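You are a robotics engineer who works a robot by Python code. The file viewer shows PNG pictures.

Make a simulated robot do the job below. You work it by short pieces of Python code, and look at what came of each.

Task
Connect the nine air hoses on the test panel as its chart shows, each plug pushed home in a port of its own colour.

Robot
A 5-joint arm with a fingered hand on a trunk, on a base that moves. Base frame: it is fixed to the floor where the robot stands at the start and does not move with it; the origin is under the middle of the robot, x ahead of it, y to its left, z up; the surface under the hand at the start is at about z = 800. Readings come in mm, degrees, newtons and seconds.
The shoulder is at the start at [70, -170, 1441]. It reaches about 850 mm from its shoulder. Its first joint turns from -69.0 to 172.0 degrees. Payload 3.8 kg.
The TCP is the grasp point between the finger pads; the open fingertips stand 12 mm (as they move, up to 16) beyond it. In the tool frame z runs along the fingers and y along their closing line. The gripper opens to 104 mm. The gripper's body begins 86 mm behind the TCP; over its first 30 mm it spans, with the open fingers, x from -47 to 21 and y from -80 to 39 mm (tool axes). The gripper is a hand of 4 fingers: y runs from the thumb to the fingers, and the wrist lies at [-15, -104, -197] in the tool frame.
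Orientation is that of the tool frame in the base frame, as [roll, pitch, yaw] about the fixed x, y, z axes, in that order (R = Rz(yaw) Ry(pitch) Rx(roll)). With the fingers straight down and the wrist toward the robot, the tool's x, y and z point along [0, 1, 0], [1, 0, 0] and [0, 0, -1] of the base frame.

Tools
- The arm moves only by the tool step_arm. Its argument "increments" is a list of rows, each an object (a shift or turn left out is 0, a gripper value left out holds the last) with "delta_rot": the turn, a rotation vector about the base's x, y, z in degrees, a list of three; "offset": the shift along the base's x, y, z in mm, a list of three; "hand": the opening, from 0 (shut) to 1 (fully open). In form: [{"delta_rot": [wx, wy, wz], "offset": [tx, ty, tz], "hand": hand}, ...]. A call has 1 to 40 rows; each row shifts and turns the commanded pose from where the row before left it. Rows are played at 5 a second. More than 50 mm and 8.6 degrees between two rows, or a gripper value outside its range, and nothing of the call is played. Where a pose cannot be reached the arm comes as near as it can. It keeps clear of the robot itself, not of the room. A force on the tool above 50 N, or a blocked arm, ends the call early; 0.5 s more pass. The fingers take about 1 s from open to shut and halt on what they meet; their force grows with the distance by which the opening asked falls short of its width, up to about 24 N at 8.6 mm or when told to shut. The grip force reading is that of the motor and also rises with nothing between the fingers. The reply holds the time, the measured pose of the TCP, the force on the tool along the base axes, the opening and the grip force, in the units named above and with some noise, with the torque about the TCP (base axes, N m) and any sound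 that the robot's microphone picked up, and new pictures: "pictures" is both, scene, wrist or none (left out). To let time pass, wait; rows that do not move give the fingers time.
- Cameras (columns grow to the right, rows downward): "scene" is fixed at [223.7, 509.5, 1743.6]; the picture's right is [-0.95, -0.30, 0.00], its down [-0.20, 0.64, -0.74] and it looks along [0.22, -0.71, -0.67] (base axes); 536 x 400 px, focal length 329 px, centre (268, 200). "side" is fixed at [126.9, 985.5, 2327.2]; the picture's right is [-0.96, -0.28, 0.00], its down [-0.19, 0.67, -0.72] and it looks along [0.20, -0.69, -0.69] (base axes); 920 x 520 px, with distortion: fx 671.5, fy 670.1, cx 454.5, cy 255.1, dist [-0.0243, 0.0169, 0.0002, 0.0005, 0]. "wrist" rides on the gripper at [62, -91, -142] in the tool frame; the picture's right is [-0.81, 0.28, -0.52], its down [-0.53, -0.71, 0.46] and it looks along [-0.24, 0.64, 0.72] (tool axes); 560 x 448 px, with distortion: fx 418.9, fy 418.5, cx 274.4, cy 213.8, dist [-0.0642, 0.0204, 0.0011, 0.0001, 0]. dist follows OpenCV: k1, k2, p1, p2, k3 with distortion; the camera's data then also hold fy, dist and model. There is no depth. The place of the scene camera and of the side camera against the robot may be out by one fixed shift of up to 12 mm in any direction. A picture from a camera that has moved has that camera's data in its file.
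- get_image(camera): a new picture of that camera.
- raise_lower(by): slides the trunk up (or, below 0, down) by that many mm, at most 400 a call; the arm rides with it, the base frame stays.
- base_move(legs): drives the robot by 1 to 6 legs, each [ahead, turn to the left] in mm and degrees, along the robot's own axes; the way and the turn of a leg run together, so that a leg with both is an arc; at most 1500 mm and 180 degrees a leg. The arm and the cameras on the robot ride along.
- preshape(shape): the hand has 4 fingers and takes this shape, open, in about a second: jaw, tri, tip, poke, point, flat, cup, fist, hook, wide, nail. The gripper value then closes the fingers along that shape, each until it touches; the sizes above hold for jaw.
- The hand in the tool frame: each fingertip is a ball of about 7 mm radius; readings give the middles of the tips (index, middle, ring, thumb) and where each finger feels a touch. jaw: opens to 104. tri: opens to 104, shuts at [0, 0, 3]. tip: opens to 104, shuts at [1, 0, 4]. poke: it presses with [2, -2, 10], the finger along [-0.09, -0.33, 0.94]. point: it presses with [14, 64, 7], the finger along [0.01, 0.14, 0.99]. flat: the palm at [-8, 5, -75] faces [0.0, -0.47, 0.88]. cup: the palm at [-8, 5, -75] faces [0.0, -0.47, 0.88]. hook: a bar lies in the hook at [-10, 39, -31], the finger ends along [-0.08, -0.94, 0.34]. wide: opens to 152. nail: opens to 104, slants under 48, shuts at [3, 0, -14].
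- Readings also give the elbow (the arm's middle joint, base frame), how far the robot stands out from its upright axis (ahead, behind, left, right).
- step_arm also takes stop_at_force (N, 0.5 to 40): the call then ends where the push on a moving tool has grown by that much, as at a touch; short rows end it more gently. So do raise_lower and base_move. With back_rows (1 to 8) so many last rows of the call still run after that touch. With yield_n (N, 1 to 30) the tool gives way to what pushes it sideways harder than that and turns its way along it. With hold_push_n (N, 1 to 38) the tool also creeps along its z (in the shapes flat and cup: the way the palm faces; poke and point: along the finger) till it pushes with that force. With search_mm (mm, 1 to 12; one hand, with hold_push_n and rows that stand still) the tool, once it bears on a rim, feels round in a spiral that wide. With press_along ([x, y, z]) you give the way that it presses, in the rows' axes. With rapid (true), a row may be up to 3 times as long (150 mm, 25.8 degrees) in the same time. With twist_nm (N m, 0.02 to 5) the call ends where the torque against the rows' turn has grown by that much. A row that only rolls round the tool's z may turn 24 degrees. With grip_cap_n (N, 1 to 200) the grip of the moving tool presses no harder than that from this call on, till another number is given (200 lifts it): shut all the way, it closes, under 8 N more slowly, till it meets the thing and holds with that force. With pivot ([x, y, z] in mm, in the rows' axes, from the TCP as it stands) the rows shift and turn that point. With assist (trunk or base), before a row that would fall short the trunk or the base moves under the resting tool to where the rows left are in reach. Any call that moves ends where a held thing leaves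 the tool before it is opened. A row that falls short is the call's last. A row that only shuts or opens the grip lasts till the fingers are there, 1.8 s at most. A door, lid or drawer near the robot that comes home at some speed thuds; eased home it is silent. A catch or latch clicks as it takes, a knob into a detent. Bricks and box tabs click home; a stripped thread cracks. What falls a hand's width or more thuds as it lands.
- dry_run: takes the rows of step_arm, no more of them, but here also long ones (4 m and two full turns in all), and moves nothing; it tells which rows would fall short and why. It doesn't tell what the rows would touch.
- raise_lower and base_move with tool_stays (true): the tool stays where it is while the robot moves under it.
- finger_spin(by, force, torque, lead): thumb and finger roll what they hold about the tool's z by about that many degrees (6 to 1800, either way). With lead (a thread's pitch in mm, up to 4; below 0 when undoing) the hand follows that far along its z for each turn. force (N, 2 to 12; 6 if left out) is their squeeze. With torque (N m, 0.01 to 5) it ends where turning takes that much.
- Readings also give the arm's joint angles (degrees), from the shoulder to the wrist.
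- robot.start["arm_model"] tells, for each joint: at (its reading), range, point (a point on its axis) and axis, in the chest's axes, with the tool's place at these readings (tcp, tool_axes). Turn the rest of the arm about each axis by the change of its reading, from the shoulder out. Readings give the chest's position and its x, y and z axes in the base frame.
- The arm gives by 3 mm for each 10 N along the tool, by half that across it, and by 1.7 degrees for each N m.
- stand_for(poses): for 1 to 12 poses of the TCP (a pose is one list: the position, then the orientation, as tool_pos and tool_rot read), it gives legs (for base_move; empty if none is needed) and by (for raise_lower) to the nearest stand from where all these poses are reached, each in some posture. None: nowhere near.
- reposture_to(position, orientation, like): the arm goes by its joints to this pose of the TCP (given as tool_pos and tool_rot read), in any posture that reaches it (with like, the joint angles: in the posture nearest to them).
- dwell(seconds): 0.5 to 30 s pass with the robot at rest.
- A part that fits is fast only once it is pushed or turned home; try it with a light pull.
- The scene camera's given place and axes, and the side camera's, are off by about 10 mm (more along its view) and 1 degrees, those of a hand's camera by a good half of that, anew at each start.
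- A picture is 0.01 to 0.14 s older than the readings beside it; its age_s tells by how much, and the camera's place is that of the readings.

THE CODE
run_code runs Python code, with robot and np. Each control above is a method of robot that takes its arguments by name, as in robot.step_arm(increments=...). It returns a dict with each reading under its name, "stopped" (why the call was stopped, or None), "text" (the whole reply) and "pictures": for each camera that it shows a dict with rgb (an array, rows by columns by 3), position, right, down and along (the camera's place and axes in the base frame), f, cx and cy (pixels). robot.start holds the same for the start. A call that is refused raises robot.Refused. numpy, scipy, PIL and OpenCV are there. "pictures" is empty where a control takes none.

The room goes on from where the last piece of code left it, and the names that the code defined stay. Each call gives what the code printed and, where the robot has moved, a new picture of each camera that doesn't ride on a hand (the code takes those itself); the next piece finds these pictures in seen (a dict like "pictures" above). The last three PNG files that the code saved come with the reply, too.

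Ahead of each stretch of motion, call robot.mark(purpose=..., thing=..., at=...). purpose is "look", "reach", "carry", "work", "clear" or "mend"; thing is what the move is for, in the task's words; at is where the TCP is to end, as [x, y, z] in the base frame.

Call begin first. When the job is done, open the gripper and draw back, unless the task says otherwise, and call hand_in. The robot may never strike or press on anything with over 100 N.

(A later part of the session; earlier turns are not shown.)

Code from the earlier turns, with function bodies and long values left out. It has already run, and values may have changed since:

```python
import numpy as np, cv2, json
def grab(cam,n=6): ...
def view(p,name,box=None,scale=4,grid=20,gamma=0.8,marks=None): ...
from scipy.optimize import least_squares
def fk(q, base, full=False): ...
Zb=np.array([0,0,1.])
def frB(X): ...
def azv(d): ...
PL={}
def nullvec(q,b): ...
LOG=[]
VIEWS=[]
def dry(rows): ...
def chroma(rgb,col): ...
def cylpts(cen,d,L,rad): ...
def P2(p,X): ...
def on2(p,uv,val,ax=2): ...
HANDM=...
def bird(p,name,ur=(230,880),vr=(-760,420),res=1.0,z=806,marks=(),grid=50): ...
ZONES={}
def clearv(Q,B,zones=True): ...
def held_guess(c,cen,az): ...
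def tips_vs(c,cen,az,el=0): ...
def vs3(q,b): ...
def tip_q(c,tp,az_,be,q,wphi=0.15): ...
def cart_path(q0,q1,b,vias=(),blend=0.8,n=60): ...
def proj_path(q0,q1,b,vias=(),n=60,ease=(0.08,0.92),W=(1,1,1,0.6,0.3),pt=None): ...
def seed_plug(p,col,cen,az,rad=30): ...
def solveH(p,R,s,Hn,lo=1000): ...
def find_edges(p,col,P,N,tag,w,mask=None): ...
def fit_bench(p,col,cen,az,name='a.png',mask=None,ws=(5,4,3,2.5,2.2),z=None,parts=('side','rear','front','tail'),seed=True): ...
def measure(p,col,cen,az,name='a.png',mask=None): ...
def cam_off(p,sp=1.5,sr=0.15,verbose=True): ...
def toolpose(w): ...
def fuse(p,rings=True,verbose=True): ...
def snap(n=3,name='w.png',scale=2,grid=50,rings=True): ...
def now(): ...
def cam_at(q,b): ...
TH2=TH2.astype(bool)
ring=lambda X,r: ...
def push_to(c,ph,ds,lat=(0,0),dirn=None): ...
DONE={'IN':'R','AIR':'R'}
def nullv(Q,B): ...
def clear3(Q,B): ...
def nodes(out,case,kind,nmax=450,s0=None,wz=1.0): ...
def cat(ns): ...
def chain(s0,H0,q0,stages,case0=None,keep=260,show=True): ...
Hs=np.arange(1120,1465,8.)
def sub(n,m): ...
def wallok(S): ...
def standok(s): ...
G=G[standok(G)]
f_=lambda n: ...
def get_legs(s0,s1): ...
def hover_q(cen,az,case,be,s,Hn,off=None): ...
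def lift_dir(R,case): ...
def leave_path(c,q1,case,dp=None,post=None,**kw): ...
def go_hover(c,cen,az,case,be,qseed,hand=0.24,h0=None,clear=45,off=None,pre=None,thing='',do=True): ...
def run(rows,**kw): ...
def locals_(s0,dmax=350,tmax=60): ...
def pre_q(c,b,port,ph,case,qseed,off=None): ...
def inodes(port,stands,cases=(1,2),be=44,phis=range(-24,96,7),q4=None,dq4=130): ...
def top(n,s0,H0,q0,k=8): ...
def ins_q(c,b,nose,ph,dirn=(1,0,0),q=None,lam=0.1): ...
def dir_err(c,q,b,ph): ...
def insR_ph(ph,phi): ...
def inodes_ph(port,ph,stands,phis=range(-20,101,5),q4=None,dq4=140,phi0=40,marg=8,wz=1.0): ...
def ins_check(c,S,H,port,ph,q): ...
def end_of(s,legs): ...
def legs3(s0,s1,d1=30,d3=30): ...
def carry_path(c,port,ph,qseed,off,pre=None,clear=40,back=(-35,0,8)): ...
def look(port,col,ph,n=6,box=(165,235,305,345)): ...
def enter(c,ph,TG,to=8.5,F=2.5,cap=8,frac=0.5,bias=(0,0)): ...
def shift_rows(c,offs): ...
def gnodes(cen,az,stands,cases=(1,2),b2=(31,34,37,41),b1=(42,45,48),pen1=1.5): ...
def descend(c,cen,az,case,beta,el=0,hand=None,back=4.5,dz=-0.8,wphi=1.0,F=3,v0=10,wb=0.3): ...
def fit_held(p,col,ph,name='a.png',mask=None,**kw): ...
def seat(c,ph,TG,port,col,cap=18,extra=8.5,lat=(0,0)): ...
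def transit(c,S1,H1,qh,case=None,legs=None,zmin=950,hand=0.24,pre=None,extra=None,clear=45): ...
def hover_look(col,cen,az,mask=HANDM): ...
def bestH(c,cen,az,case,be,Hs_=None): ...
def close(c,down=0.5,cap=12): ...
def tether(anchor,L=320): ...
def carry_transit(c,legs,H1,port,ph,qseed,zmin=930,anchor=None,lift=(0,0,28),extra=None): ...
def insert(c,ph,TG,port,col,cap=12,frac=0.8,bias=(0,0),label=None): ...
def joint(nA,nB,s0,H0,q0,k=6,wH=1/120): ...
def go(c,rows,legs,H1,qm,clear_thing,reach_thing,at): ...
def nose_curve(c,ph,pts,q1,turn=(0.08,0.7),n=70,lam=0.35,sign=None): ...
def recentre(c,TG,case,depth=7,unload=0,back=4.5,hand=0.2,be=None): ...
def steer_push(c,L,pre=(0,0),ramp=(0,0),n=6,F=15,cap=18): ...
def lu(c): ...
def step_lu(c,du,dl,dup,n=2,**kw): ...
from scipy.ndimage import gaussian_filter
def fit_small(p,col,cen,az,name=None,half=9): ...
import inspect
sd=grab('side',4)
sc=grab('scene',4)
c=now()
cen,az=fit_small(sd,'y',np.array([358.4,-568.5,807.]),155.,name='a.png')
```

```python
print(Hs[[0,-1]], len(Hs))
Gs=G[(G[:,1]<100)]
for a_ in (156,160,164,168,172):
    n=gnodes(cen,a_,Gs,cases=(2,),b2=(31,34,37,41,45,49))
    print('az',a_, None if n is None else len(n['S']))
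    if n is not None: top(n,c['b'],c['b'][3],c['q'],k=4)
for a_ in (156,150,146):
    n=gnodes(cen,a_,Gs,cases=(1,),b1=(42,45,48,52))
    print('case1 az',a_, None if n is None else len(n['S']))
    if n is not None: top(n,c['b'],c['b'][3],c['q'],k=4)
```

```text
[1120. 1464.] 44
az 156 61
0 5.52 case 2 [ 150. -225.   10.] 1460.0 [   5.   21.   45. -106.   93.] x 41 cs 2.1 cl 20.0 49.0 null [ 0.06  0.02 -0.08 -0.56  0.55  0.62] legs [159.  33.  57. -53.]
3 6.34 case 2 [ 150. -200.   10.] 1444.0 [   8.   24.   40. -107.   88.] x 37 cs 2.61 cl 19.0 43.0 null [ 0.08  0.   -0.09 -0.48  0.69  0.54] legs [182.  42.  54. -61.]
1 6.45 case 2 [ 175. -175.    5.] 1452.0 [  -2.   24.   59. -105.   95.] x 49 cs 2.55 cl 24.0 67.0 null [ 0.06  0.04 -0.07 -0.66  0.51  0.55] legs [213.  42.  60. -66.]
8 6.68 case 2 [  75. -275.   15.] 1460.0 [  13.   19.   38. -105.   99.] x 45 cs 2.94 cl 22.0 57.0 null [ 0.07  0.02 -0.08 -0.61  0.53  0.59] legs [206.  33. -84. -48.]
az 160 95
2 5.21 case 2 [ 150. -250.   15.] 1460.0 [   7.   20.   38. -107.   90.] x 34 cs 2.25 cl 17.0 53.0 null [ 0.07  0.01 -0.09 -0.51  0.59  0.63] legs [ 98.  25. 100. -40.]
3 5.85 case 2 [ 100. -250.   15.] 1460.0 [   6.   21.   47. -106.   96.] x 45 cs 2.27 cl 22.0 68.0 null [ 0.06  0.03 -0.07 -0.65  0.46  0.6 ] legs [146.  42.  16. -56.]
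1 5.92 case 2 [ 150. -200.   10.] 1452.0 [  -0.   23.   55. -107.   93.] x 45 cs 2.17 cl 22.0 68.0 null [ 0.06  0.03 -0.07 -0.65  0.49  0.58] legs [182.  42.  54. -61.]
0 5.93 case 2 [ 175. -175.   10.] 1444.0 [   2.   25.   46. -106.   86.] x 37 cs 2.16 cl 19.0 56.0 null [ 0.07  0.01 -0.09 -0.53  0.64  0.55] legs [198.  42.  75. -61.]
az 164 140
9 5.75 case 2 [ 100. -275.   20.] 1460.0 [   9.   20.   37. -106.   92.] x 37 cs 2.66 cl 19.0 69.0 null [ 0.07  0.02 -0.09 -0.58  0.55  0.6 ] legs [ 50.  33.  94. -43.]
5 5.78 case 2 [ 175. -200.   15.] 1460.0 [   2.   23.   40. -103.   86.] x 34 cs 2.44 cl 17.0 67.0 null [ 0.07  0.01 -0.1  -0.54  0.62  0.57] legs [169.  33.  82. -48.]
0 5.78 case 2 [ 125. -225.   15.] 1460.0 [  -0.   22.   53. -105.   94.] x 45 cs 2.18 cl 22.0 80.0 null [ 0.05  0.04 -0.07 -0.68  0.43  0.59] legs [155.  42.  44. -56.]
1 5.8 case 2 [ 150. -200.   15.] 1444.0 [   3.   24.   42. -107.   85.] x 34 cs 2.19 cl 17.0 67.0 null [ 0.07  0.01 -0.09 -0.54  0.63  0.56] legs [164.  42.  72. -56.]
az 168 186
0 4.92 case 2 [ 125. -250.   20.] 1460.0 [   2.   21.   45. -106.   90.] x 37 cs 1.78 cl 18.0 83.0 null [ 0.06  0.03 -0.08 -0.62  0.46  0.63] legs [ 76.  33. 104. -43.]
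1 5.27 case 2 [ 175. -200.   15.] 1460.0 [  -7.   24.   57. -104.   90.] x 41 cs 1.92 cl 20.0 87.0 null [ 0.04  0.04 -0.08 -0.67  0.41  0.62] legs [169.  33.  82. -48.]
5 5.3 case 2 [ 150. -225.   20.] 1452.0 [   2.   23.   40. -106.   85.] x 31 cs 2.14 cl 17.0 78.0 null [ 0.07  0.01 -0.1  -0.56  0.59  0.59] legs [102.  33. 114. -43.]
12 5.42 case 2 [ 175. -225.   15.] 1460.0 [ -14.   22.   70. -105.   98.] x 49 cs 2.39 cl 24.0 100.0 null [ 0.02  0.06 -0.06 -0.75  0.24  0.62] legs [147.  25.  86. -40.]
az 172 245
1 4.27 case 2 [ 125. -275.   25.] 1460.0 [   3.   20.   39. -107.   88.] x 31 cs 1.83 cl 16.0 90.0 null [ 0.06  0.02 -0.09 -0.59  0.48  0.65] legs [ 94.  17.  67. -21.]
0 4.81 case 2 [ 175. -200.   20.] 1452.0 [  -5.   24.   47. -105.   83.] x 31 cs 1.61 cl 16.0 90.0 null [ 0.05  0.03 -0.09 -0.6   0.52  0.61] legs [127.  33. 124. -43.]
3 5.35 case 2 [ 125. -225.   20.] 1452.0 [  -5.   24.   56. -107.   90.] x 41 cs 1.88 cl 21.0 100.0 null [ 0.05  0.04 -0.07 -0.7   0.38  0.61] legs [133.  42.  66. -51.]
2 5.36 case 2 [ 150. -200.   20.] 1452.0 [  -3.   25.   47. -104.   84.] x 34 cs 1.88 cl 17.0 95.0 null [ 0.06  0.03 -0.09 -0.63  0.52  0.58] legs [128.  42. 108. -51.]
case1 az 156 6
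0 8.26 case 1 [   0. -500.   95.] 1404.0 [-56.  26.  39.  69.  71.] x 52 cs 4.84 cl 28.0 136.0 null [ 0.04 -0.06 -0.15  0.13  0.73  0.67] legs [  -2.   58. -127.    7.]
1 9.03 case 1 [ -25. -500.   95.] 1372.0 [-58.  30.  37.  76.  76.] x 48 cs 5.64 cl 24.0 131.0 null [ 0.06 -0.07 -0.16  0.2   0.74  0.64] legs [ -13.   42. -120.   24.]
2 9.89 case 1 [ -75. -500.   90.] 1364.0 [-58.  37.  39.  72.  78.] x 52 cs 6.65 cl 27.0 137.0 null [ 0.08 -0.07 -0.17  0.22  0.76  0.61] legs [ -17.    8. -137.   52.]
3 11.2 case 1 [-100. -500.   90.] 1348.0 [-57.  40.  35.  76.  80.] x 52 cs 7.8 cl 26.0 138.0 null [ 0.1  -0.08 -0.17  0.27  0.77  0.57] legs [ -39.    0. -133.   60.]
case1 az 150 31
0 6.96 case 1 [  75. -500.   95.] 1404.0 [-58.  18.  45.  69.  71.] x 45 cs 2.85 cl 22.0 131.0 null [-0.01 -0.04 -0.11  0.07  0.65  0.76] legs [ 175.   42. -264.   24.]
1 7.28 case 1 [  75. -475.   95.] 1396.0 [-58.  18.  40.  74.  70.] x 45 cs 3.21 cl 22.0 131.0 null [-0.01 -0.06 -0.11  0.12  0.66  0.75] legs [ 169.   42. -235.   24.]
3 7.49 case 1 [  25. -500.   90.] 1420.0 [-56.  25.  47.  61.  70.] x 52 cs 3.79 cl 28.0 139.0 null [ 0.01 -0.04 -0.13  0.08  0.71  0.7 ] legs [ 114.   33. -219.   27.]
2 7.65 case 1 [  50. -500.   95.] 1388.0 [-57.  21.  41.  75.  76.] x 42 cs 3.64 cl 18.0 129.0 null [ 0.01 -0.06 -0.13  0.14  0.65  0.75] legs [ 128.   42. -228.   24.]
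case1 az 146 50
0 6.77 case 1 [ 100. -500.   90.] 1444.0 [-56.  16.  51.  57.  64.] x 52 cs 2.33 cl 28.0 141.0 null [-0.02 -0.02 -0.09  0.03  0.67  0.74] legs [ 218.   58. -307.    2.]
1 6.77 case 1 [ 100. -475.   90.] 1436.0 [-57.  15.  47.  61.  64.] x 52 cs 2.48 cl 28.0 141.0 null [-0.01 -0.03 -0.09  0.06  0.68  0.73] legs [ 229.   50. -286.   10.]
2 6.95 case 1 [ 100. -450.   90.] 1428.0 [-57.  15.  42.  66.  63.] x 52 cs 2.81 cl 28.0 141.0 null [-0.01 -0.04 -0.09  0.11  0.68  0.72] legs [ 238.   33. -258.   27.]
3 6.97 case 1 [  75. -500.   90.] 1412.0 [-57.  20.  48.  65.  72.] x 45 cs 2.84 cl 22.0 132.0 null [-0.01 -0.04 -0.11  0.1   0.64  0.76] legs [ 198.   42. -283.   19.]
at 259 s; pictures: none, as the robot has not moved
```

```python
print({k:(np.round(v[0]).tolist(),round(float(v[1]))) for k,v in PL.items()})
PL['Y4f']=(cen.copy(),az)
import time; t0=time.time()
nY1=gnodes(*PL['Y1b'],G,cases=(2,),b2=(31,34)); nY3=gnodes(*PL['Y3b'],G,cases=(2,),b2=(31,34)); nB1=gnodes(*PL['B1b'],G,cases=(2,),b2=(31,34))
print(time.time()-t0)
Gs=G[G[:,1]<250]
nCy=inodes('Cy',Gs,cases=(2,),be=33,phis=range(45,96,7)); nCb=inodes('Cb',Gs,cases=(2,),be=33,phis=range(45,96,7))
print(time.time()-t0)
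for nm,n in(('Y1b',nY1),('Y3b',nY3),('B1b',nB1),('Cy',nCy),('Cb',nCb)):
    print(nm,len(n['S'])); top(n,c['b'],c['b'][3],c['q'],k=3)
```

```text
{'Y1a': ([829.0, 14.0, 807.0], -84), 'Y1b': ([793.0, 10.0, 807.0], -83), 'Ra': ([731.0, 51.0, 807.0], 0), 'Rb': ([745.0, -265.0, 809.0], 0), 'Y2a': ([721.0, 319.0, 807.0], 69), 'B1a': ([431.0, 51.0, 807.0], -141), 'B1b': ([408.0, 80.0, 807.0], -142), 'B2a': ([338.0, 132.0, 807.0], -157), 'B2b': ([326.0, 166.0, 807.0], -159), 'B3a': ([434.0, 255.0, 807.0], -76), 'B3b': ([399.0, 244.0, 807.0], -77), 'Y3a': ([328.0, 281.0, 807.0], -148), 'Y3b': ([311.0, 313.0, 807.0], -149), 'B4a': ([451.0, -553.0, 808.0], -47), 'B4b': ([424.0, -579.0, 808.0], -47), 'Y4a': ([356.0, -593.0, 808.0], 80), 'Y4b': ([320.0, -589.0, 808.0], 77)}
11.449318408966064
31.10023283958435
Y1b 1316
198 6.18 case 2 [  75. -200.   90.] 1132.0 [   4.   62.   66. -106.   35.] x 31 cs 2.44 cl 16.0 248.0 null [-0.07 -0.18  0.07  0.8   0.4   0.44] legs [ 61.  30. 135.  30.]
297 6.39 case 2 [ 100. -200.   90.] 1180.0 [   1.   58.   69. -105.   41.] x 34 cs 2.81 cl 19.0 247.0 null [-0.04 -0.16  0.08  0.8   0.51  0.3 ] legs [178.  50.  31.  10.]
244 6.44 case 2 [  75. -150.   85.] 1140.0 [   0.   62.   73. -106.   36.] x 31 cs 2.62 cl 18.0 247.0 null [-0.05 -0.17  0.08  0.8   0.46  0.39] legs [ 29.  33. 209.  22.]
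Y3b 71
1 6.54 case 2 [150. 575.  60.] 1436.0 [ -39.   13.   80. -106.   99.] x 31 cs 0.47 cl 16.0 568.0 null [-0.07  0.04 -0.04 -0.41 -0.3   0.86] legs [102.  75. 888. -45.]
0 6.67 case 2 [150. 600.  60.] 1460.0 [-37.  13.  71. -99.  99.] x 31 cs 0.45 cl 16.0 568.0 null [-0.06  0.04 -0.04 -0.42 -0.28  0.86] legs [ 89.  75. 926. -45.]
8 6.93 case 2 [125. 550.  60.] 1444.0 [ -36.   14.   80. -107.  100.] x 34 cs 0.71 cl 17.0 568.0 null [-0.06  0.05 -0.04 -0.44 -0.32  0.84] legs [ 14.  75. 941. -45.]
B1b 645
0 5.46 case 2 [150. 300.  65.] 1460.0 [ -28.   17.   68. -104.   93.] x 31 cs 0.59 cl 13.0 326.0 null [-0.05  0.04 -0.06 -0.51 -0.28  0.82] legs [145.  67. 563. -31.]
1 5.6 case 2 [125. 275.  65.] 1460.0 [ -24.   18.   66. -106.   92.] x 31 cs 0.66 cl 13.0 326.0 null [-0.04  0.04 -0.06 -0.55 -0.25  0.79] legs [ 73.  67. 600. -31.]
2 5.77 case 2 [100. 250.  65.] 1460.0 [ -19.   19.   62. -107.   90.] x 31 cs 0.73 cl 13.0 326.0 null [-0.03  0.05 -0.06 -0.6  -0.22  0.77] legs [  1.  67. 636. -31.]
Cy 2734
348 3.64 case 2 [  25. -350.   45.] 1412.0 [ -6.  40.  67. -41. -81.] x 66 cs 0.77 cl 42.0 29.0 null [-0.04  0.04 -0.05 -0.49 -0.84 -0.24] legs [16.  8. 19.  8.]
598 3.67 case 2 [  25. -350.   60.] 1388.0 [-43.  62.  74. -24. -25.] x 52 cs 0.87 cl 42.0 18.0 null [-0.09 -0.05  0.03  0.31 -0.9   0.3 ] legs [34. 15.  1. 15.]
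98 3.7 case 2 [  75. -325.   35.] 1460.0 [ -2.  31.  63. -30. -90.] x 59 cs 0.64 cl 42.0 23.0 null [ 0.04 -0.05  0.03  0.55  0.73  0.41] legs [52.  0. 38.  5.]
Cb 3076
242 3.53 case 2 [  25. -350.   40.] 1420.0 [  3.  32.  65. -40. -88.] x 59 cs 0.66 cl 41.0 60.0 null [ 0.03 -0.05  0.04  0.55  0.73  0.41] legs [ 9.  8. 26.  2.]
431 3.54 case 2 [  25. -350.   60.] 1388.0 [-40.  61.  77. -23. -23.] x 45 cs 0.75 cl 43.0 48.0 null [-0.1  -0.05  0.03  0.35 -0.91  0.23] legs [34. 15.  1. 15.]
216 3.57 case 2 [  25. -350.   45.] 1436.0 [ -1.  36.  62. -36. -81.] x 59 cs 0.65 cl 41.0 60.0 null [ 0.04 -0.04  0.05  0.48  0.82  0.33] legs [16.  8. 19.  8.]
at 259 s; pictures: none, as the robot has not moved
```

```python
print(LOG[-1]['text'])
print(sorted(set(np.round([v['r']['chest']['position'][2] if 'chest' in v['r'] else 0 for v in VIEWS]).tolist())) if False else [k for k in LOG[-1].keys()])
t0=time.time()
res=chain(c['b'],c['b'][3],c['q'],[nY1,nCy,nB1,nCb]); print(time.time()-t0)
```

```text
Traceback (most recent call last):
  File "code194", line 1, in <module>
    print(LOG[-1]['text'])
          ~~~~~~~^^^^^^^^
KeyError: 'text'
at 259 s; pictures: none, as the robot has not moved
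```

```python
print({k:v for k,v in LOG[-1].items() if k!='pictures'})
t0=time.time()
res=chain(c['b'],c['b'][3],c['q'],[nY1,nCy,nB1,nCb]); print(time.time()-t0)
print([ (i,round(l['chest']['position'][2])) for i,l in enumerate(LOG) if 'chest' in l][::6])
```

```text
{'stopped': None, 'time_s': 259.0, 'tool_pos': [429.0, -884.4, 869.0], 'tool_rot': [-154.4, -35.2, -41.8], 'ft_force': [3.5, 0.0, 0.0], 'mean force': [3.12, -0.42, 0.75], 'ft_torque': [-0.01, 0.01, 0.06], 'gripper_width': 8.7, 'grasp_force': 20.2, 'shape': 'tip', 'fingertips': [[1.1, 10.5, 2.8], [-8.9, -1.9, -58.9], [-25.2, -4.2, -66.4], [2.6, -11.2, 3.1]], 'touch': [[2.1, 7.5, 2.5], None, None, [2.8, -7.0, 2.6]], 'joint angles': [23.9, 33.7, 0.0, 37.4, 0.0, -43.9, 132.3], 'elbow': [99.1, -675.7, 1170.0], "joints allow a turn about the tool's z of": [0.0, 0.0], 'trunk travel left (down, up)': [-866.0, 74.0], 'robot x, y, heading': [-151.9, -338.2, 6.0], 'stands out': [540.0, 272.0, 309.0, 638.0], 'chest position': [-150.2, -339.4, 1414.5], 'chest axes': [[0.9942, 0.1076, -0.0006], [-0.1076, 0.9942, 0.0004], [0.0007, -0.0003, 1.0]]}
Traceback (most recent call last):
  File "code195", line 3, in <module>
    res=chain(c['b'],c['b'][3],c['q'],[nY1,nCy,nB1,nCb]); print(time.time()-t0)
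ValueError: operands could not be broadcast together with shapes (1316,3) (4,)
at 259 s; pictures: none, as the robot has not moved
```

```python
t0=time.time()
res=chain(c['b'][:3],c['b'][3],c['q'],[nY1,nCy,nB1,nCb]); print(time.time()-t0)
print([ (i,round(l['chest position'][2])) for i,l in enumerate(LOG) if 'chest position' in l][::4])
print(res)
```

```text
total 19.79
  grasp case 2 [  50. -200.   90.] 1140.0 [  8.  62.  59. -99.  35.] x 34 cost 2.72 cl 18.0 247.0 null [-0.09 -0.17  0.07  0.8   0.34  0.5 ] legs [ 12.  30. 170.  30.]
  ins case 2 [  25. -350.   80.] 1396.0 [-55.  55.  65. -34. -21.] x 73 cost 1.05 cl 41.0 35.0 null [-0.05 -0.04 -0.03  0.25 -0.78  0.58] legs [-55. -12. -98.   2.]
  grasp case 2 [100. 250.  65.] 1460.0 [ -19.   19.   62. -107.   90.] x 31 cost 0.73 cl 13.0 326.0 null [-0.03  0.05 -0.06 -0.6  -0.22  0.77] legs [334.  12. 275. -28.]
  ins case 2 [ -25. -275.   80.] 1380.0 [-54.  56.  50. -15. -16.] x 66 cost 0.94 cl 42.0 68.0 null [-0.08 -0.03  0.02  0.37 -0.75  0.55] legs [-245.   15. -296.    0.]
22.20334243774414
[(0, 1442), (4, 1374), (8, 1405), (12, 1409), (16, 1409), (20, 1410), (24, 1410), (28, 1262), (32, 1318), (36, 1317), (40, 1317), (44, 1431), (48, 1432), (52, 1432), (56, 1432), (60, 1328), (64, 1327), (68, 1434), (72, 1474), (76, 1474), (80, 1472), (84, 1414), (88, 1413), (92, 1413), (96, 1413)]
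[{'S': array([  50., -200.,   90.]), 'H': np.float64(1140.0), 'Q': array([  7.504,  62.142,  59.355, -98.757,  34.565]), 'x': np.int64(34), 'cs': np.float64(2.721627554457256), 'case': np.int64(2), 'hf': np.float64(18.102413994961125), 'hz': np.float64(246.5854668593804), 'nv': array([-0.088, -0.173,  0.07 ,  0.798,  0.337,  0.5  ]), 'kind': 'grasp', 'legs': array([ 12.262,  30.172, 170.362,  30.152])}, {'S': array([  25., -350.,   80.]), 'H': np.float64(1396.0), 'Q': array([-55.005,  54.661,  64.577, -34.128, -20.7  ]), 'x': np.int64(73), 'cs': np.float64(1.0547766963752232), 'case': np.int64(2), 'hf': np.float64(40.89516029446304), 'hz': np.float64(35.18881218121879), 'nv': array([-0.052, -0.041, -0.03 ,  0.255, -0.776,  0.577]), 'kind': 'ins', 'legs': array([-54.538, -12.5  , -97.78 ,   2.5  ])}, {'S': array([100., 250.,  65.]), 'H': np.float64(1460.0), 'Q': array([ -18.597,   19.195,   62.188, -106.964,   89.943]), 'x': np.int64(31), 'cs': np.float64(0.7297413910116393), 'case': np.int64(2), 'hf': np.float64(12.752100215521935), 'hz': np.float64(326.17192294116523), 'nv': array([-0.028,  0.047, -0.064, -0.597, -0.223,  0.771]), 'kind': 'grasp', 'legs': array([333.892,  12.5  , 275.359, -27.5  ])}, {'S': array([ -25., -275.,   80.]), 'H': np.float64(1380.0), 'Q': array([-54.127,  56.488,  49.567, -14.889, -15.629]), 'x': np.int64(66), 'cs': np.float64(0.9436877762205187), 'case': np.int64(2), 'hf': np.float64(42.18738652197385), 'hz': np.float64(68.03746570347246), 'nv': array([-0.084, -0.035,  0.023,  0.367, -0.748,  0.553]), 'kind': 'ins', 'legs': array([-245.369,   15.   , -296.155,    0.   ])}]
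at 259 s; pictures: none, as the robot has not moved
```

```python
ZONES['Dy1']=([690,-645,835],[735,-622,880])
Z_=ZONES.pop('Dy1')
cen,az=PL['Y1b']; cen,az=fit_small(sd,'y',cen,az); off=azv(az)*-20+[0,0,36]
for S in ([62,-200,90],[75,-175,88],[60,-150,88],[80,-120,85],[60,-220,90],[90,-220,90]):
    H1,qg,qh=hover_q(cen,az,2,32.5,S,1150,off=off); b1=np.r_[S,H1]; print(S,H1,qg.round(),qh.round(),nullvec(qg,b1).round(2),[float(x[0].round()) for x in clear3(qg,b1)],standok(np.array(S,float)),np.round(get_legs(c['b'],S)).tolist())
S1=[62,-200,90]; H1,qg,qh=hover_q(cen,az,2,32.5,S1,1150,off=off)
print(lift_dir(c['Rt'],1).round(2))
rows,legs,qm=transit(c,S1,H1,qh,case=1)
print(dry(rows))
```

```text
small fit [792.4   7.6 -82.1] 11.574
[62, -200, 90] 1143.0 [   5.   61.   63. -101.   36.] [   8.   63.   65. -105.   32.] [-0.07 -0.17  0.08  0.8   0.4   0.45] [13.0, 245.0, 91.0, 298.0] True [[41.0, 32.0], [148.0, 28.0]]
[75, -175, 88] 1169.0 [   1.   59.   67. -102.   39.] [   4.   61.   70. -106.   35.] [-0.06 -0.16  0.09  0.8   0.48  0.34] [12.0, 245.0, 93.0, 292.0] True [[49.0, 32.0], [169.0, 26.0]]
[60, -150, 88] 1200.0 [ -1.  58.  61. -95.  41.] [   1.   60.   65. -100.   38.] [-0.07 -0.14  0.1   0.8   0.5   0.32] [12.0, 245.0, 98.0, 289.0] True [[22.0, 36.0], [212.0, 22.0]]
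[80, -120, 85] 1211.0 [ -6.  57.  70. -98.  44.] [  -3.   59.   73. -103.   41.] [-0.04 -0.14  0.1   0.79  0.58  0.21] [13.0, 245.0, 99.0, 285.0] True [[35.0, 36.0], [234.0, 19.0]]
[60, -220, 90] 1082.0 [  10.   65.   66. -106.   30.] [  14.   67.   69. -109.   26.] [-0.08 -0.19  0.05  0.78  0.29  0.56] [13.0, 245.0, 82.0, 308.0] True [[42.0, 30.0], [128.0, 30.0]]
[90, -220, 90] 1117.0 [   6.   62.   71. -109.   35.] [  10.   64.   73. -112.   31.] [-0.05 -0.18  0.06  0.8   0.42  0.43] [13.0, 245.0, 74.0, 300.0] True [[143.0, 44.0], [42.0, 16.0]]
[ 0.1  -0.36  0.93]
mid [   8.   54.  116. -107.   60.] clear 60.0 269.0 hand [ 634. -608. 1161.] [ 692. -205. 1161.] [ 583.  236. 1161.]
rows 18 env [-21 -15  -7  -2  15  21  27  34  42  50  56  66  78  91 103 114 120 122] self 207.0
  path [[745, -640, 873], [741, -647, 892], [731, -666, 932], [721, -676, 968], [707, -674, 1002], [690, -660, 1038], [668, -631, 1080], [647, -609, 1128], [636, -608, 1156]] [ 634. -608. 1161.]
legs [[41.0, 32.0], [148.0, 28.0]]
rows 12 env [30 39 53 56 56 56 54 53 47 38 31 27] self 272.0
  path [[592, 231, 888], [607, 222, 884], [628, 209, 881], [653, 190, 879], [679, 170, 878], [704, 147, 878], [728, 123, 877], [751, 97, 874], [769, 72, 867], [781, 52, 859], [787, 40, 852], [789, 34, 848]] [789.  34. 848.]
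every row is in reach
at 259 s; pictures: scene, side
```

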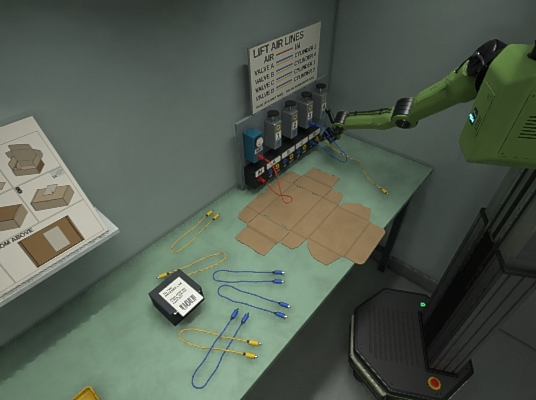

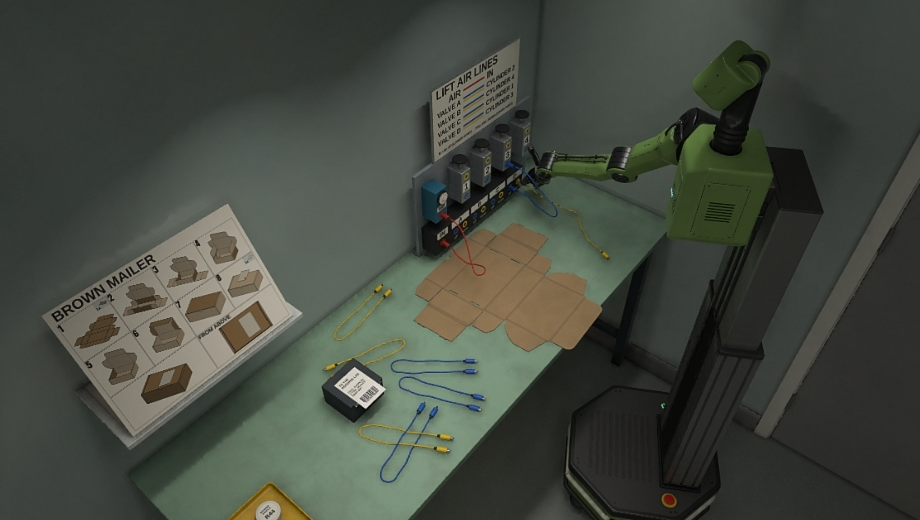

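```python
S1=[60,-150,88]; H1,qg,qh=hover_q(cen,az,2,32.5,S1,1200,off=off)
rows,legs,qm=transit(c,S1,H1,qh,case=1,extra=lambda p,R:(max(0,p[-1,1]-170))**2/300)
b1=np.r_[end_of(c['b'],legs),H1]; print('end clear',clearv(qm,b1)[0], fk(qm,b1)[0])
assert clearv(qm,b1)[0][0]>25
c,w=go(c,rows,legs,H1,qm,'yellow plug in valve D DOWN','yellow hose plug for valve C DOWN',cen)
ZONES['Dy1']=Z_
print(c['b'].round(1),c['q'].round(1),c['pt'].round(1)); view(w,'w.png',None,1.5,grid=50)
```

```text
mid [  -9.   61.  112. -107.   57.] clear 60.0 285.0 hand [ 578. -700. 1104.] [ 675. -281. 1104.] [ 645.  171. 1104.]
rows 21 env [-21 -15  -7  -3  14  22  29  36  45  54  64  74  81  89  94  97  90  84  80  77  76] self 207.0
  path [[745, -640, 873], [736, -656, 910], [719, -688, 957], [695, -704, 994], [662, -704, 1028], [617, -697, 1061], [584, -698, 1095]] [ 578. -700. 1104.]
legs [[22.0, 36.0], [212.0, 22.0]]
rows 10 env [66 64 60 53 50 51 43 36 30 27] self 289.0
  path [[653, 165, 888], [668, 156, 886], [687, 142, 884], [711, 124, 881], [735, 103, 877], [756, 81, 871], [772, 61, 864], [782, 48, 856], [787, 39, 850], [789, 35, 847]] [789.  35. 847.]
end clear [67.55] [644.909 170.867 889.861]
t 264.7 stopped: None | p [ 574.5 -702.5 1103.2] q [  -9.6   61.5  112.4 -107.2   57.9] b [  -2.3 -373.6   29.6 1414.7] | F [-0.2 -0.2  0.1] w 24.5 g 0.0 | fk err [-0.6  0.9 -0.7] [ 0.1 -0.1  0.1]
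    {"joints allow a turn about the tool's z of": [0.0, 0.0]}
t 268.7 stopped: None | p [ 644.9  163.3 1103.5] q [  -9.3   61.4  112.2 -107.4   57.3] b [  61.7 -154.9   87.8 1414.1] | F [-0.  -0.2  0.1] w 24.5 g 0.0 | fk err [-2.   1.8 -0.3] [ 0.1  0.1 -0. ]
t 271.7 stopped: None | p [645.9 164.5 890.5] q [  -9.3   61.3  112.1 -107.1   57.3] b [  59.9 -152.3   87.8 1202. ] | F [-0.9  0.3 -0.6] w 24.5 g 0.0 | fk err [ 0.8 -0.4 -0.2] [ 0.   0.  -0.1]
[  59.9 -152.3   87.8 1202. ] [  -9.3   61.3  112.1 -107.1   57.3] [645.1 164.8 890. ]
at 272 s; pictures: scene, side, w.png
```

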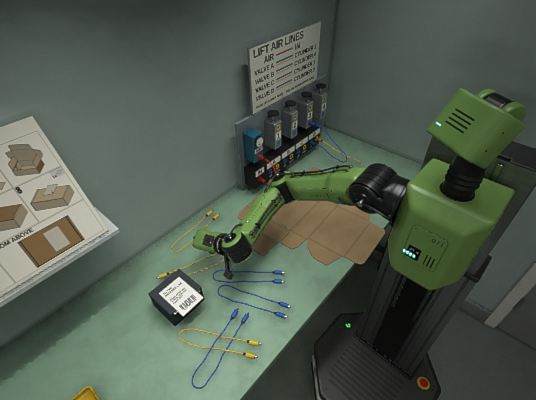

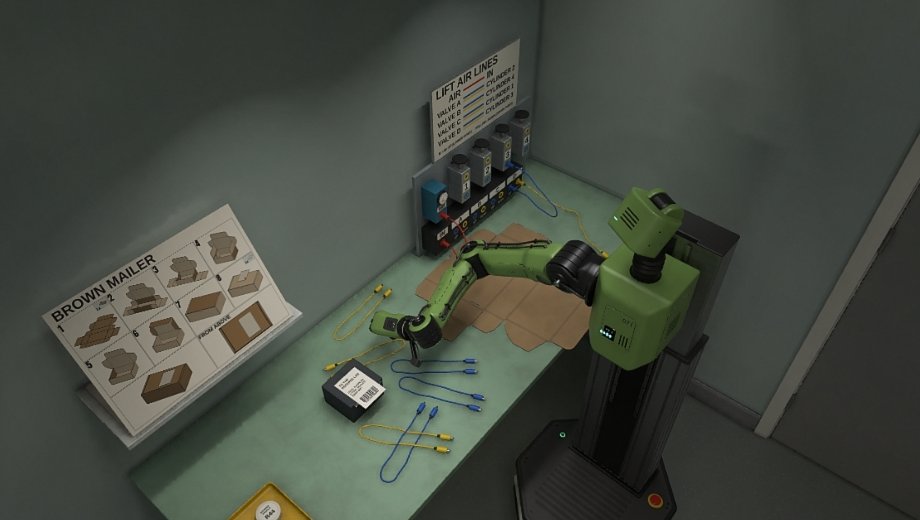

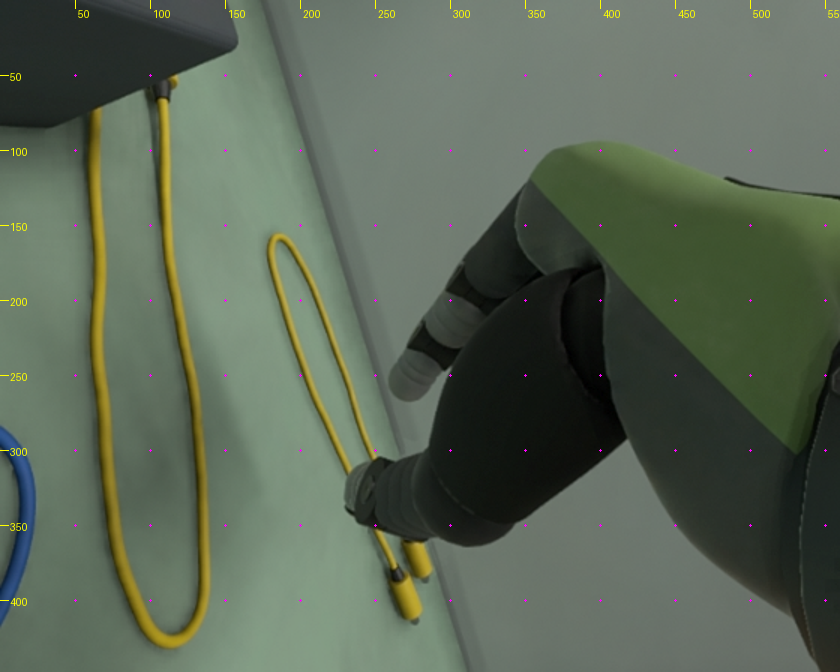

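```python
print(bestH(c,cen,az,2,32.5))
rows,info=go_hover(c,cen,az,2,32.5,qg,hand=0.205,h0=0.24,off=off)
robot.mark(purpose='reach',thing='yellow hose plug for valve C DOWN',at=list(frB(cen)))
assert abs(info['yaw'])<3 and abs(info['phi'])<3
r=run(rows,stop_at_force=8) if False else run(rows)
c,w,cen,az=hover_look('y',cen,az); print(cen,az)
```

```text
(np.float64(0.24999999999999858), np.float64(1196.0), {'e': 0.0, 'beta': 32.8, 'phi': -0.0, 'yaw': -0.0}, array([ -1.,  58.,  62., -95.,  41.]))
{'e': 0.0, 'beta': 33.3, 'phi': -0.0, 'yaw': -0.0} qg [ -1.  58.  61. -94.  41.] qh [  2.  60.  65. -99.  38.]
rows 9 env [66 62 57 51 48 44 40 34 27] self 289.0
  path [[656, 159, 888], [672, 149, 884], [693, 133, 879], [719, 112, 873], [745, 88, 869], [766, 66, 865], [780, 49, 860], [787, 38, 854], [789, 35, 848]] [789.  35. 848.]
t 274.0 stopped: None | p [789.4  34.6 846.5] q [  1.9  59.8  64.7 -99.6  38. ] b [  60.1 -152.    87.8 1202. ] | F [-1.3  0.6 -0.2] w 21.1 g 0.0 | fk err [ 0.8  0.7 -0.6] [-0.2  0.1  0. ]
    {"joints allow a turn about the tool's z of": [0.0, 0.0]}
bench fit [794.9   7.7 -84.7  -0.1] n 104 rms 0.59 {'front': 0.44, 'tside': -0.04, 'junc': -0.21, 'tbase': -0.26, 'side': -0.16, 'rear': 0.24}
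[794.916   7.663 807.   ] -84.71124522099282
at 274 s; pictures: scene, side, a.png, w.png
```

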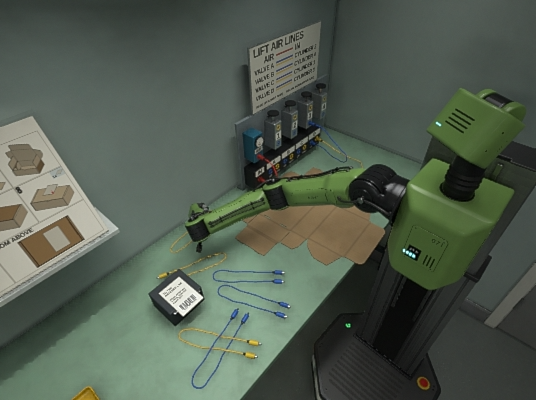

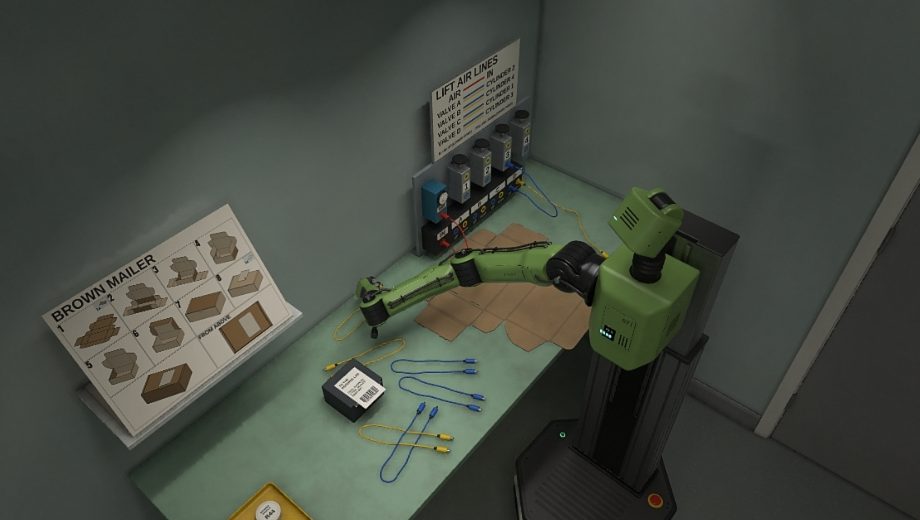

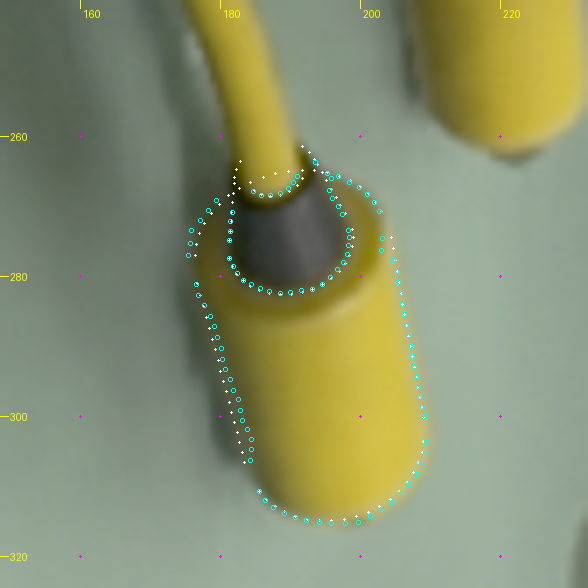

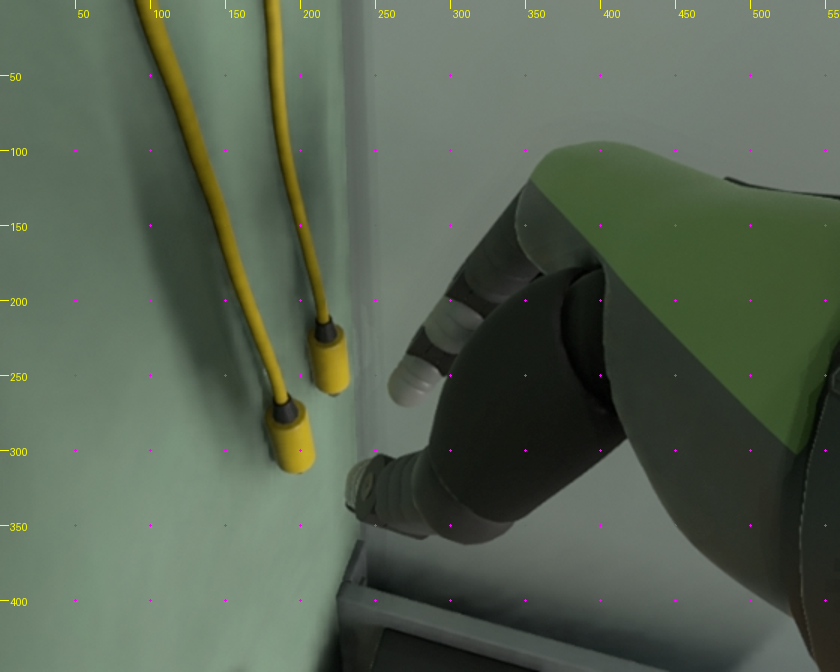

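```python
w0=VIEWS[-2]; c2,a2=measure(w0,'y',cen,az,name=None,mask=HANDM)
def tri(ws,Xs):
    A=np.zeros((3,3)); B=np.zeros(3)
    for w_,X in zip(ws,Xs):
        px=P2(w_,X); Xa=np.array(on2(w_,px,807.)); Xb=np.array(on2(w_,px,900.)); d=(Xa-Xb)/np.linalg.norm(Xa-Xb); M=np.eye(3)-np.outer(d,d); A+=M; B+=M@Xa
    return np.linalg.solve(A,B)
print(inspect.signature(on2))
try: print('tri',tri([w0,w],[c2,cen]))
except Exception as e: print(e)
```

```text
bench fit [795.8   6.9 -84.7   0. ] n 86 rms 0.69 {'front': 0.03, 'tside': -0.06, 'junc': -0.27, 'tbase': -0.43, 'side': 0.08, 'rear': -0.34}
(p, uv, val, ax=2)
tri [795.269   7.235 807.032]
at 274 s; pictures: none, as the robot has not moved
```

```python
cen=np.array([795.2,7.3,807.0]); az=-84.7
c,w=descend(c,cen,az,2,32.5,hand=0.205)
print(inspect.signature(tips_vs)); 
try: tips_vs(c,cen,az)
except Exception as e: print(e)
view(w,'w.png',(150,150,400,400),3,grid=25)
```

```text
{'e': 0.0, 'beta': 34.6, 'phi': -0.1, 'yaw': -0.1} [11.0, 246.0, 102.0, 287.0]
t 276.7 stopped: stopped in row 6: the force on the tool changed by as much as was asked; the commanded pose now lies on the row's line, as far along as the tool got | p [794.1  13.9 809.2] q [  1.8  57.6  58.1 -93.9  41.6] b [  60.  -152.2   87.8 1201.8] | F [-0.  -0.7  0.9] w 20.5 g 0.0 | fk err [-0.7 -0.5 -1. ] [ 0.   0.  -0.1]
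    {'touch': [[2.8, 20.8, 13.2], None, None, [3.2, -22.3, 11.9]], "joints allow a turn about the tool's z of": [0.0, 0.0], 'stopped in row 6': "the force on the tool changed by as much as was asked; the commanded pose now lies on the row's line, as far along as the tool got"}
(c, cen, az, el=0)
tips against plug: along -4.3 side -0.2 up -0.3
at 277 s; pictures: scene, side, w.png
```

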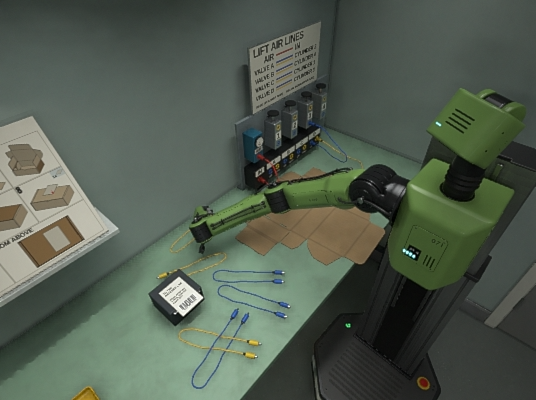

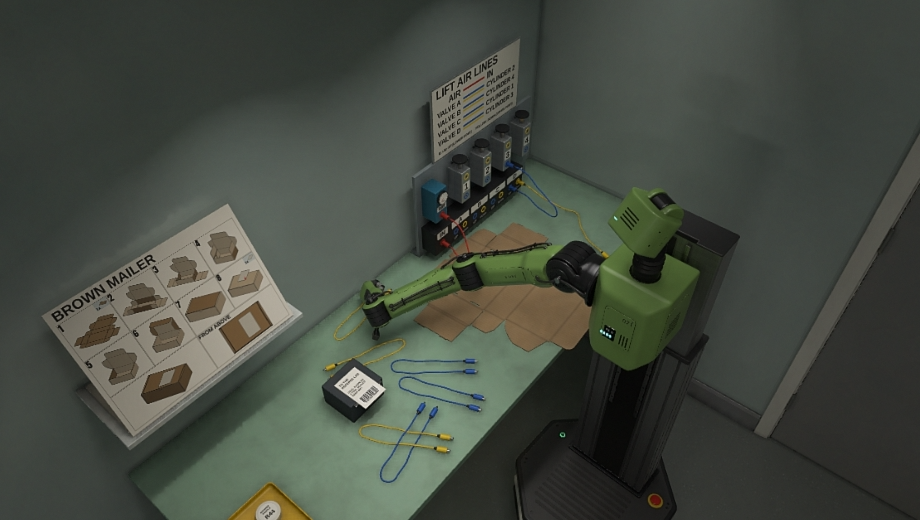

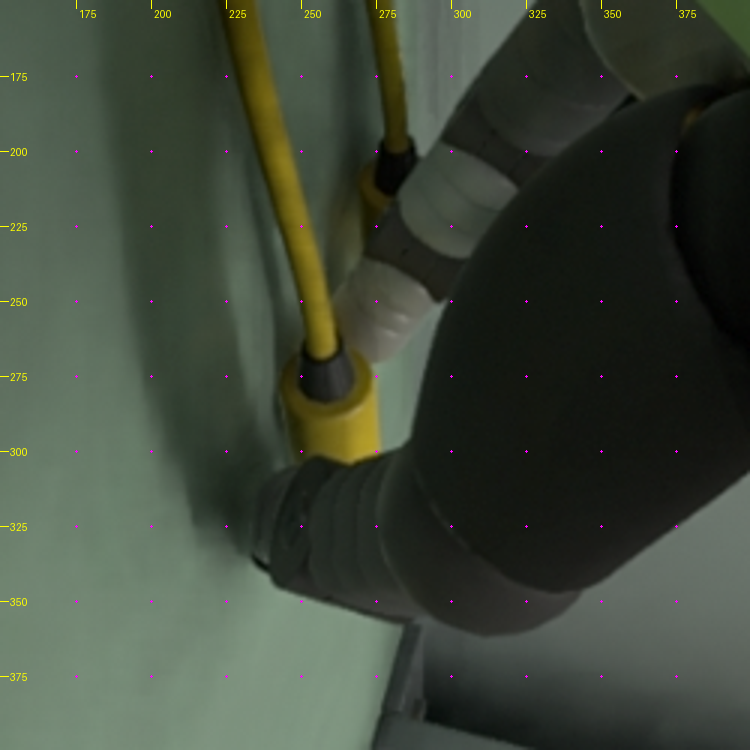

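```python
c,w=close(c,down=0.3,cap=12)
ph=held_guess(c,cen,az); print(ph); ph=fit_held(w,'y',ph,mask=TH2,name='a.png'); print(ph)
Gs=G[(G[:,1]<-100)&(G[:,2]>40)]
nI=inodes_ph('Cy',ph,Gs,phis=range(55,96,5),q4=c['q'][4],phi0=72); js=top(nI,c['b'],c['b'][3],c['q'],k=10)
```

```text
t 278.2 stopped: None | p [794.2  14.  809.6] q [  1.8  57.6  58.1 -94.   41.6] b [  59.8 -152.1   87.8 1201.8] | F [ 0.2 -0.7  1. ] w 9.1 g 5.5 | fk err [-0.3 -0.2 -0.8] [0.1 0.  0.1]
    {'mean force': [0.34, -0.38, 2.3], 'touch': [[0.1, 8.6, 6.0], None, None, [-0.1, -6.7, 3.2]], "joints allow a turn about the tool's z of": [0.0, 0.0]}
   tips [0.6, 10.6, 4.1] [-0.6, -12.2, 2.9]
(array([-14.48 ,  -0.07 ,  25.497]), array([-0.569, -0.002,  0.822]))
held n 67 rms 0.49 dr -0.1 | ahead 3.6 low -0.2 y 0.6 beta -35.5 yaw -1.1 nose [-14.4   0.1  24.6]
(array([-14.436,   0.099,  24.62 ]), array([-0.58 , -0.019,  0.814]))
207 3.05 case 2 [  50. -275.   80.] 1396.0 [-57.  51.  59. -33. -25.] x 80 cs 0.69 cl 36.0 41.0 null [-0.05 -0.04 -0.03  0.18 -0.76  0.63] legs [-49.   0. -75.  -8.]
97 3.06 case 2 [  50. -325.   85.] 1412.0 [-57.  49.  59. -31. -19.] x 75 cs 0.57 cl 36.0 36.0 null [-0.05 -0.04 -0.03  0.26 -0.75  0.61] legs [-130.   -1.  -43.   -1.]
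155 3.06 case 2 [  50. -225.   65.] 1372.0 [-57.  61.  68. -31. -27.] x 75 cs 0.65 cl 37.0 36.0 null [-0.07 -0.04 -0.    0.22 -0.79  0.58] legs [-65.  -8.  -8. -14.]
337 3.08 case 2 [  50. -200.   70.] 1364.0 [-58.  57.  62. -34. -31.] x 85 cs 0.82 cl 35.0 46.0 null [-0.05 -0.03 -0.03  0.1  -0.76  0.64] legs [-22.  -9. -27.  -9.]
256 3.08 case 2 [  50. -200.   65.] 1364.0 [-57.  61.  65. -32. -30.] x 80 cs 0.74 cl 36.0 41.0 null [-0.06 -0.03 -0.02  0.15 -0.78  0.61] legs [-33. -11. -16. -11.]
329 3.09 case 2 [  50. -250.   80.] 1388.0 [-56.  50.  56. -34. -29.] x 85 cs 0.81 cl 35.0 47.0 null [-0.05 -0.04 -0.04  0.11 -0.75  0.65] legs [-59.  -4. -40.  -4.]
219 3.14 case 2 [  50. -300.   85.] 1412.0 [-54.  47.  54. -32. -25.] x 80 cs 0.7 cl 35.0 41.0 null [-0.05 -0.04 -0.04  0.17 -0.76  0.62] legs [-54.  -1. -95.  -1.]
399 3.14 case 2 [  50. -200.   75.] 1364.0 [-58.  53.  57. -35. -33.] x 90 cs 0.93 cl 31.0 50.0 null [-0.05 -0.04 -0.05  0.04 -0.74  0.67] legs [ -9.  -8. -40.  -4.]
406 3.18 case 2 [  50. -225.   80.] 1380.0 [-55.  48.  53. -35. -33.] x 90 cs 0.94 cl 31.0 50.0 null [-0.04 -0.04 -0.05  0.03 -0.74  0.67] legs [-44.  -8. -29.   0.]
340 3.19 case 2 [  50. -275.   85.] 1404.0 [-54.  46.  51. -33. -29.] x 85 cs 0.82 cl 35.0 47.0 null [-0.05 -0.04 -0.05  0.1  -0.76  0.65] legs [-39.  -3. -84.   0.]
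at 278 s; pictures: scene, side, a.png
```

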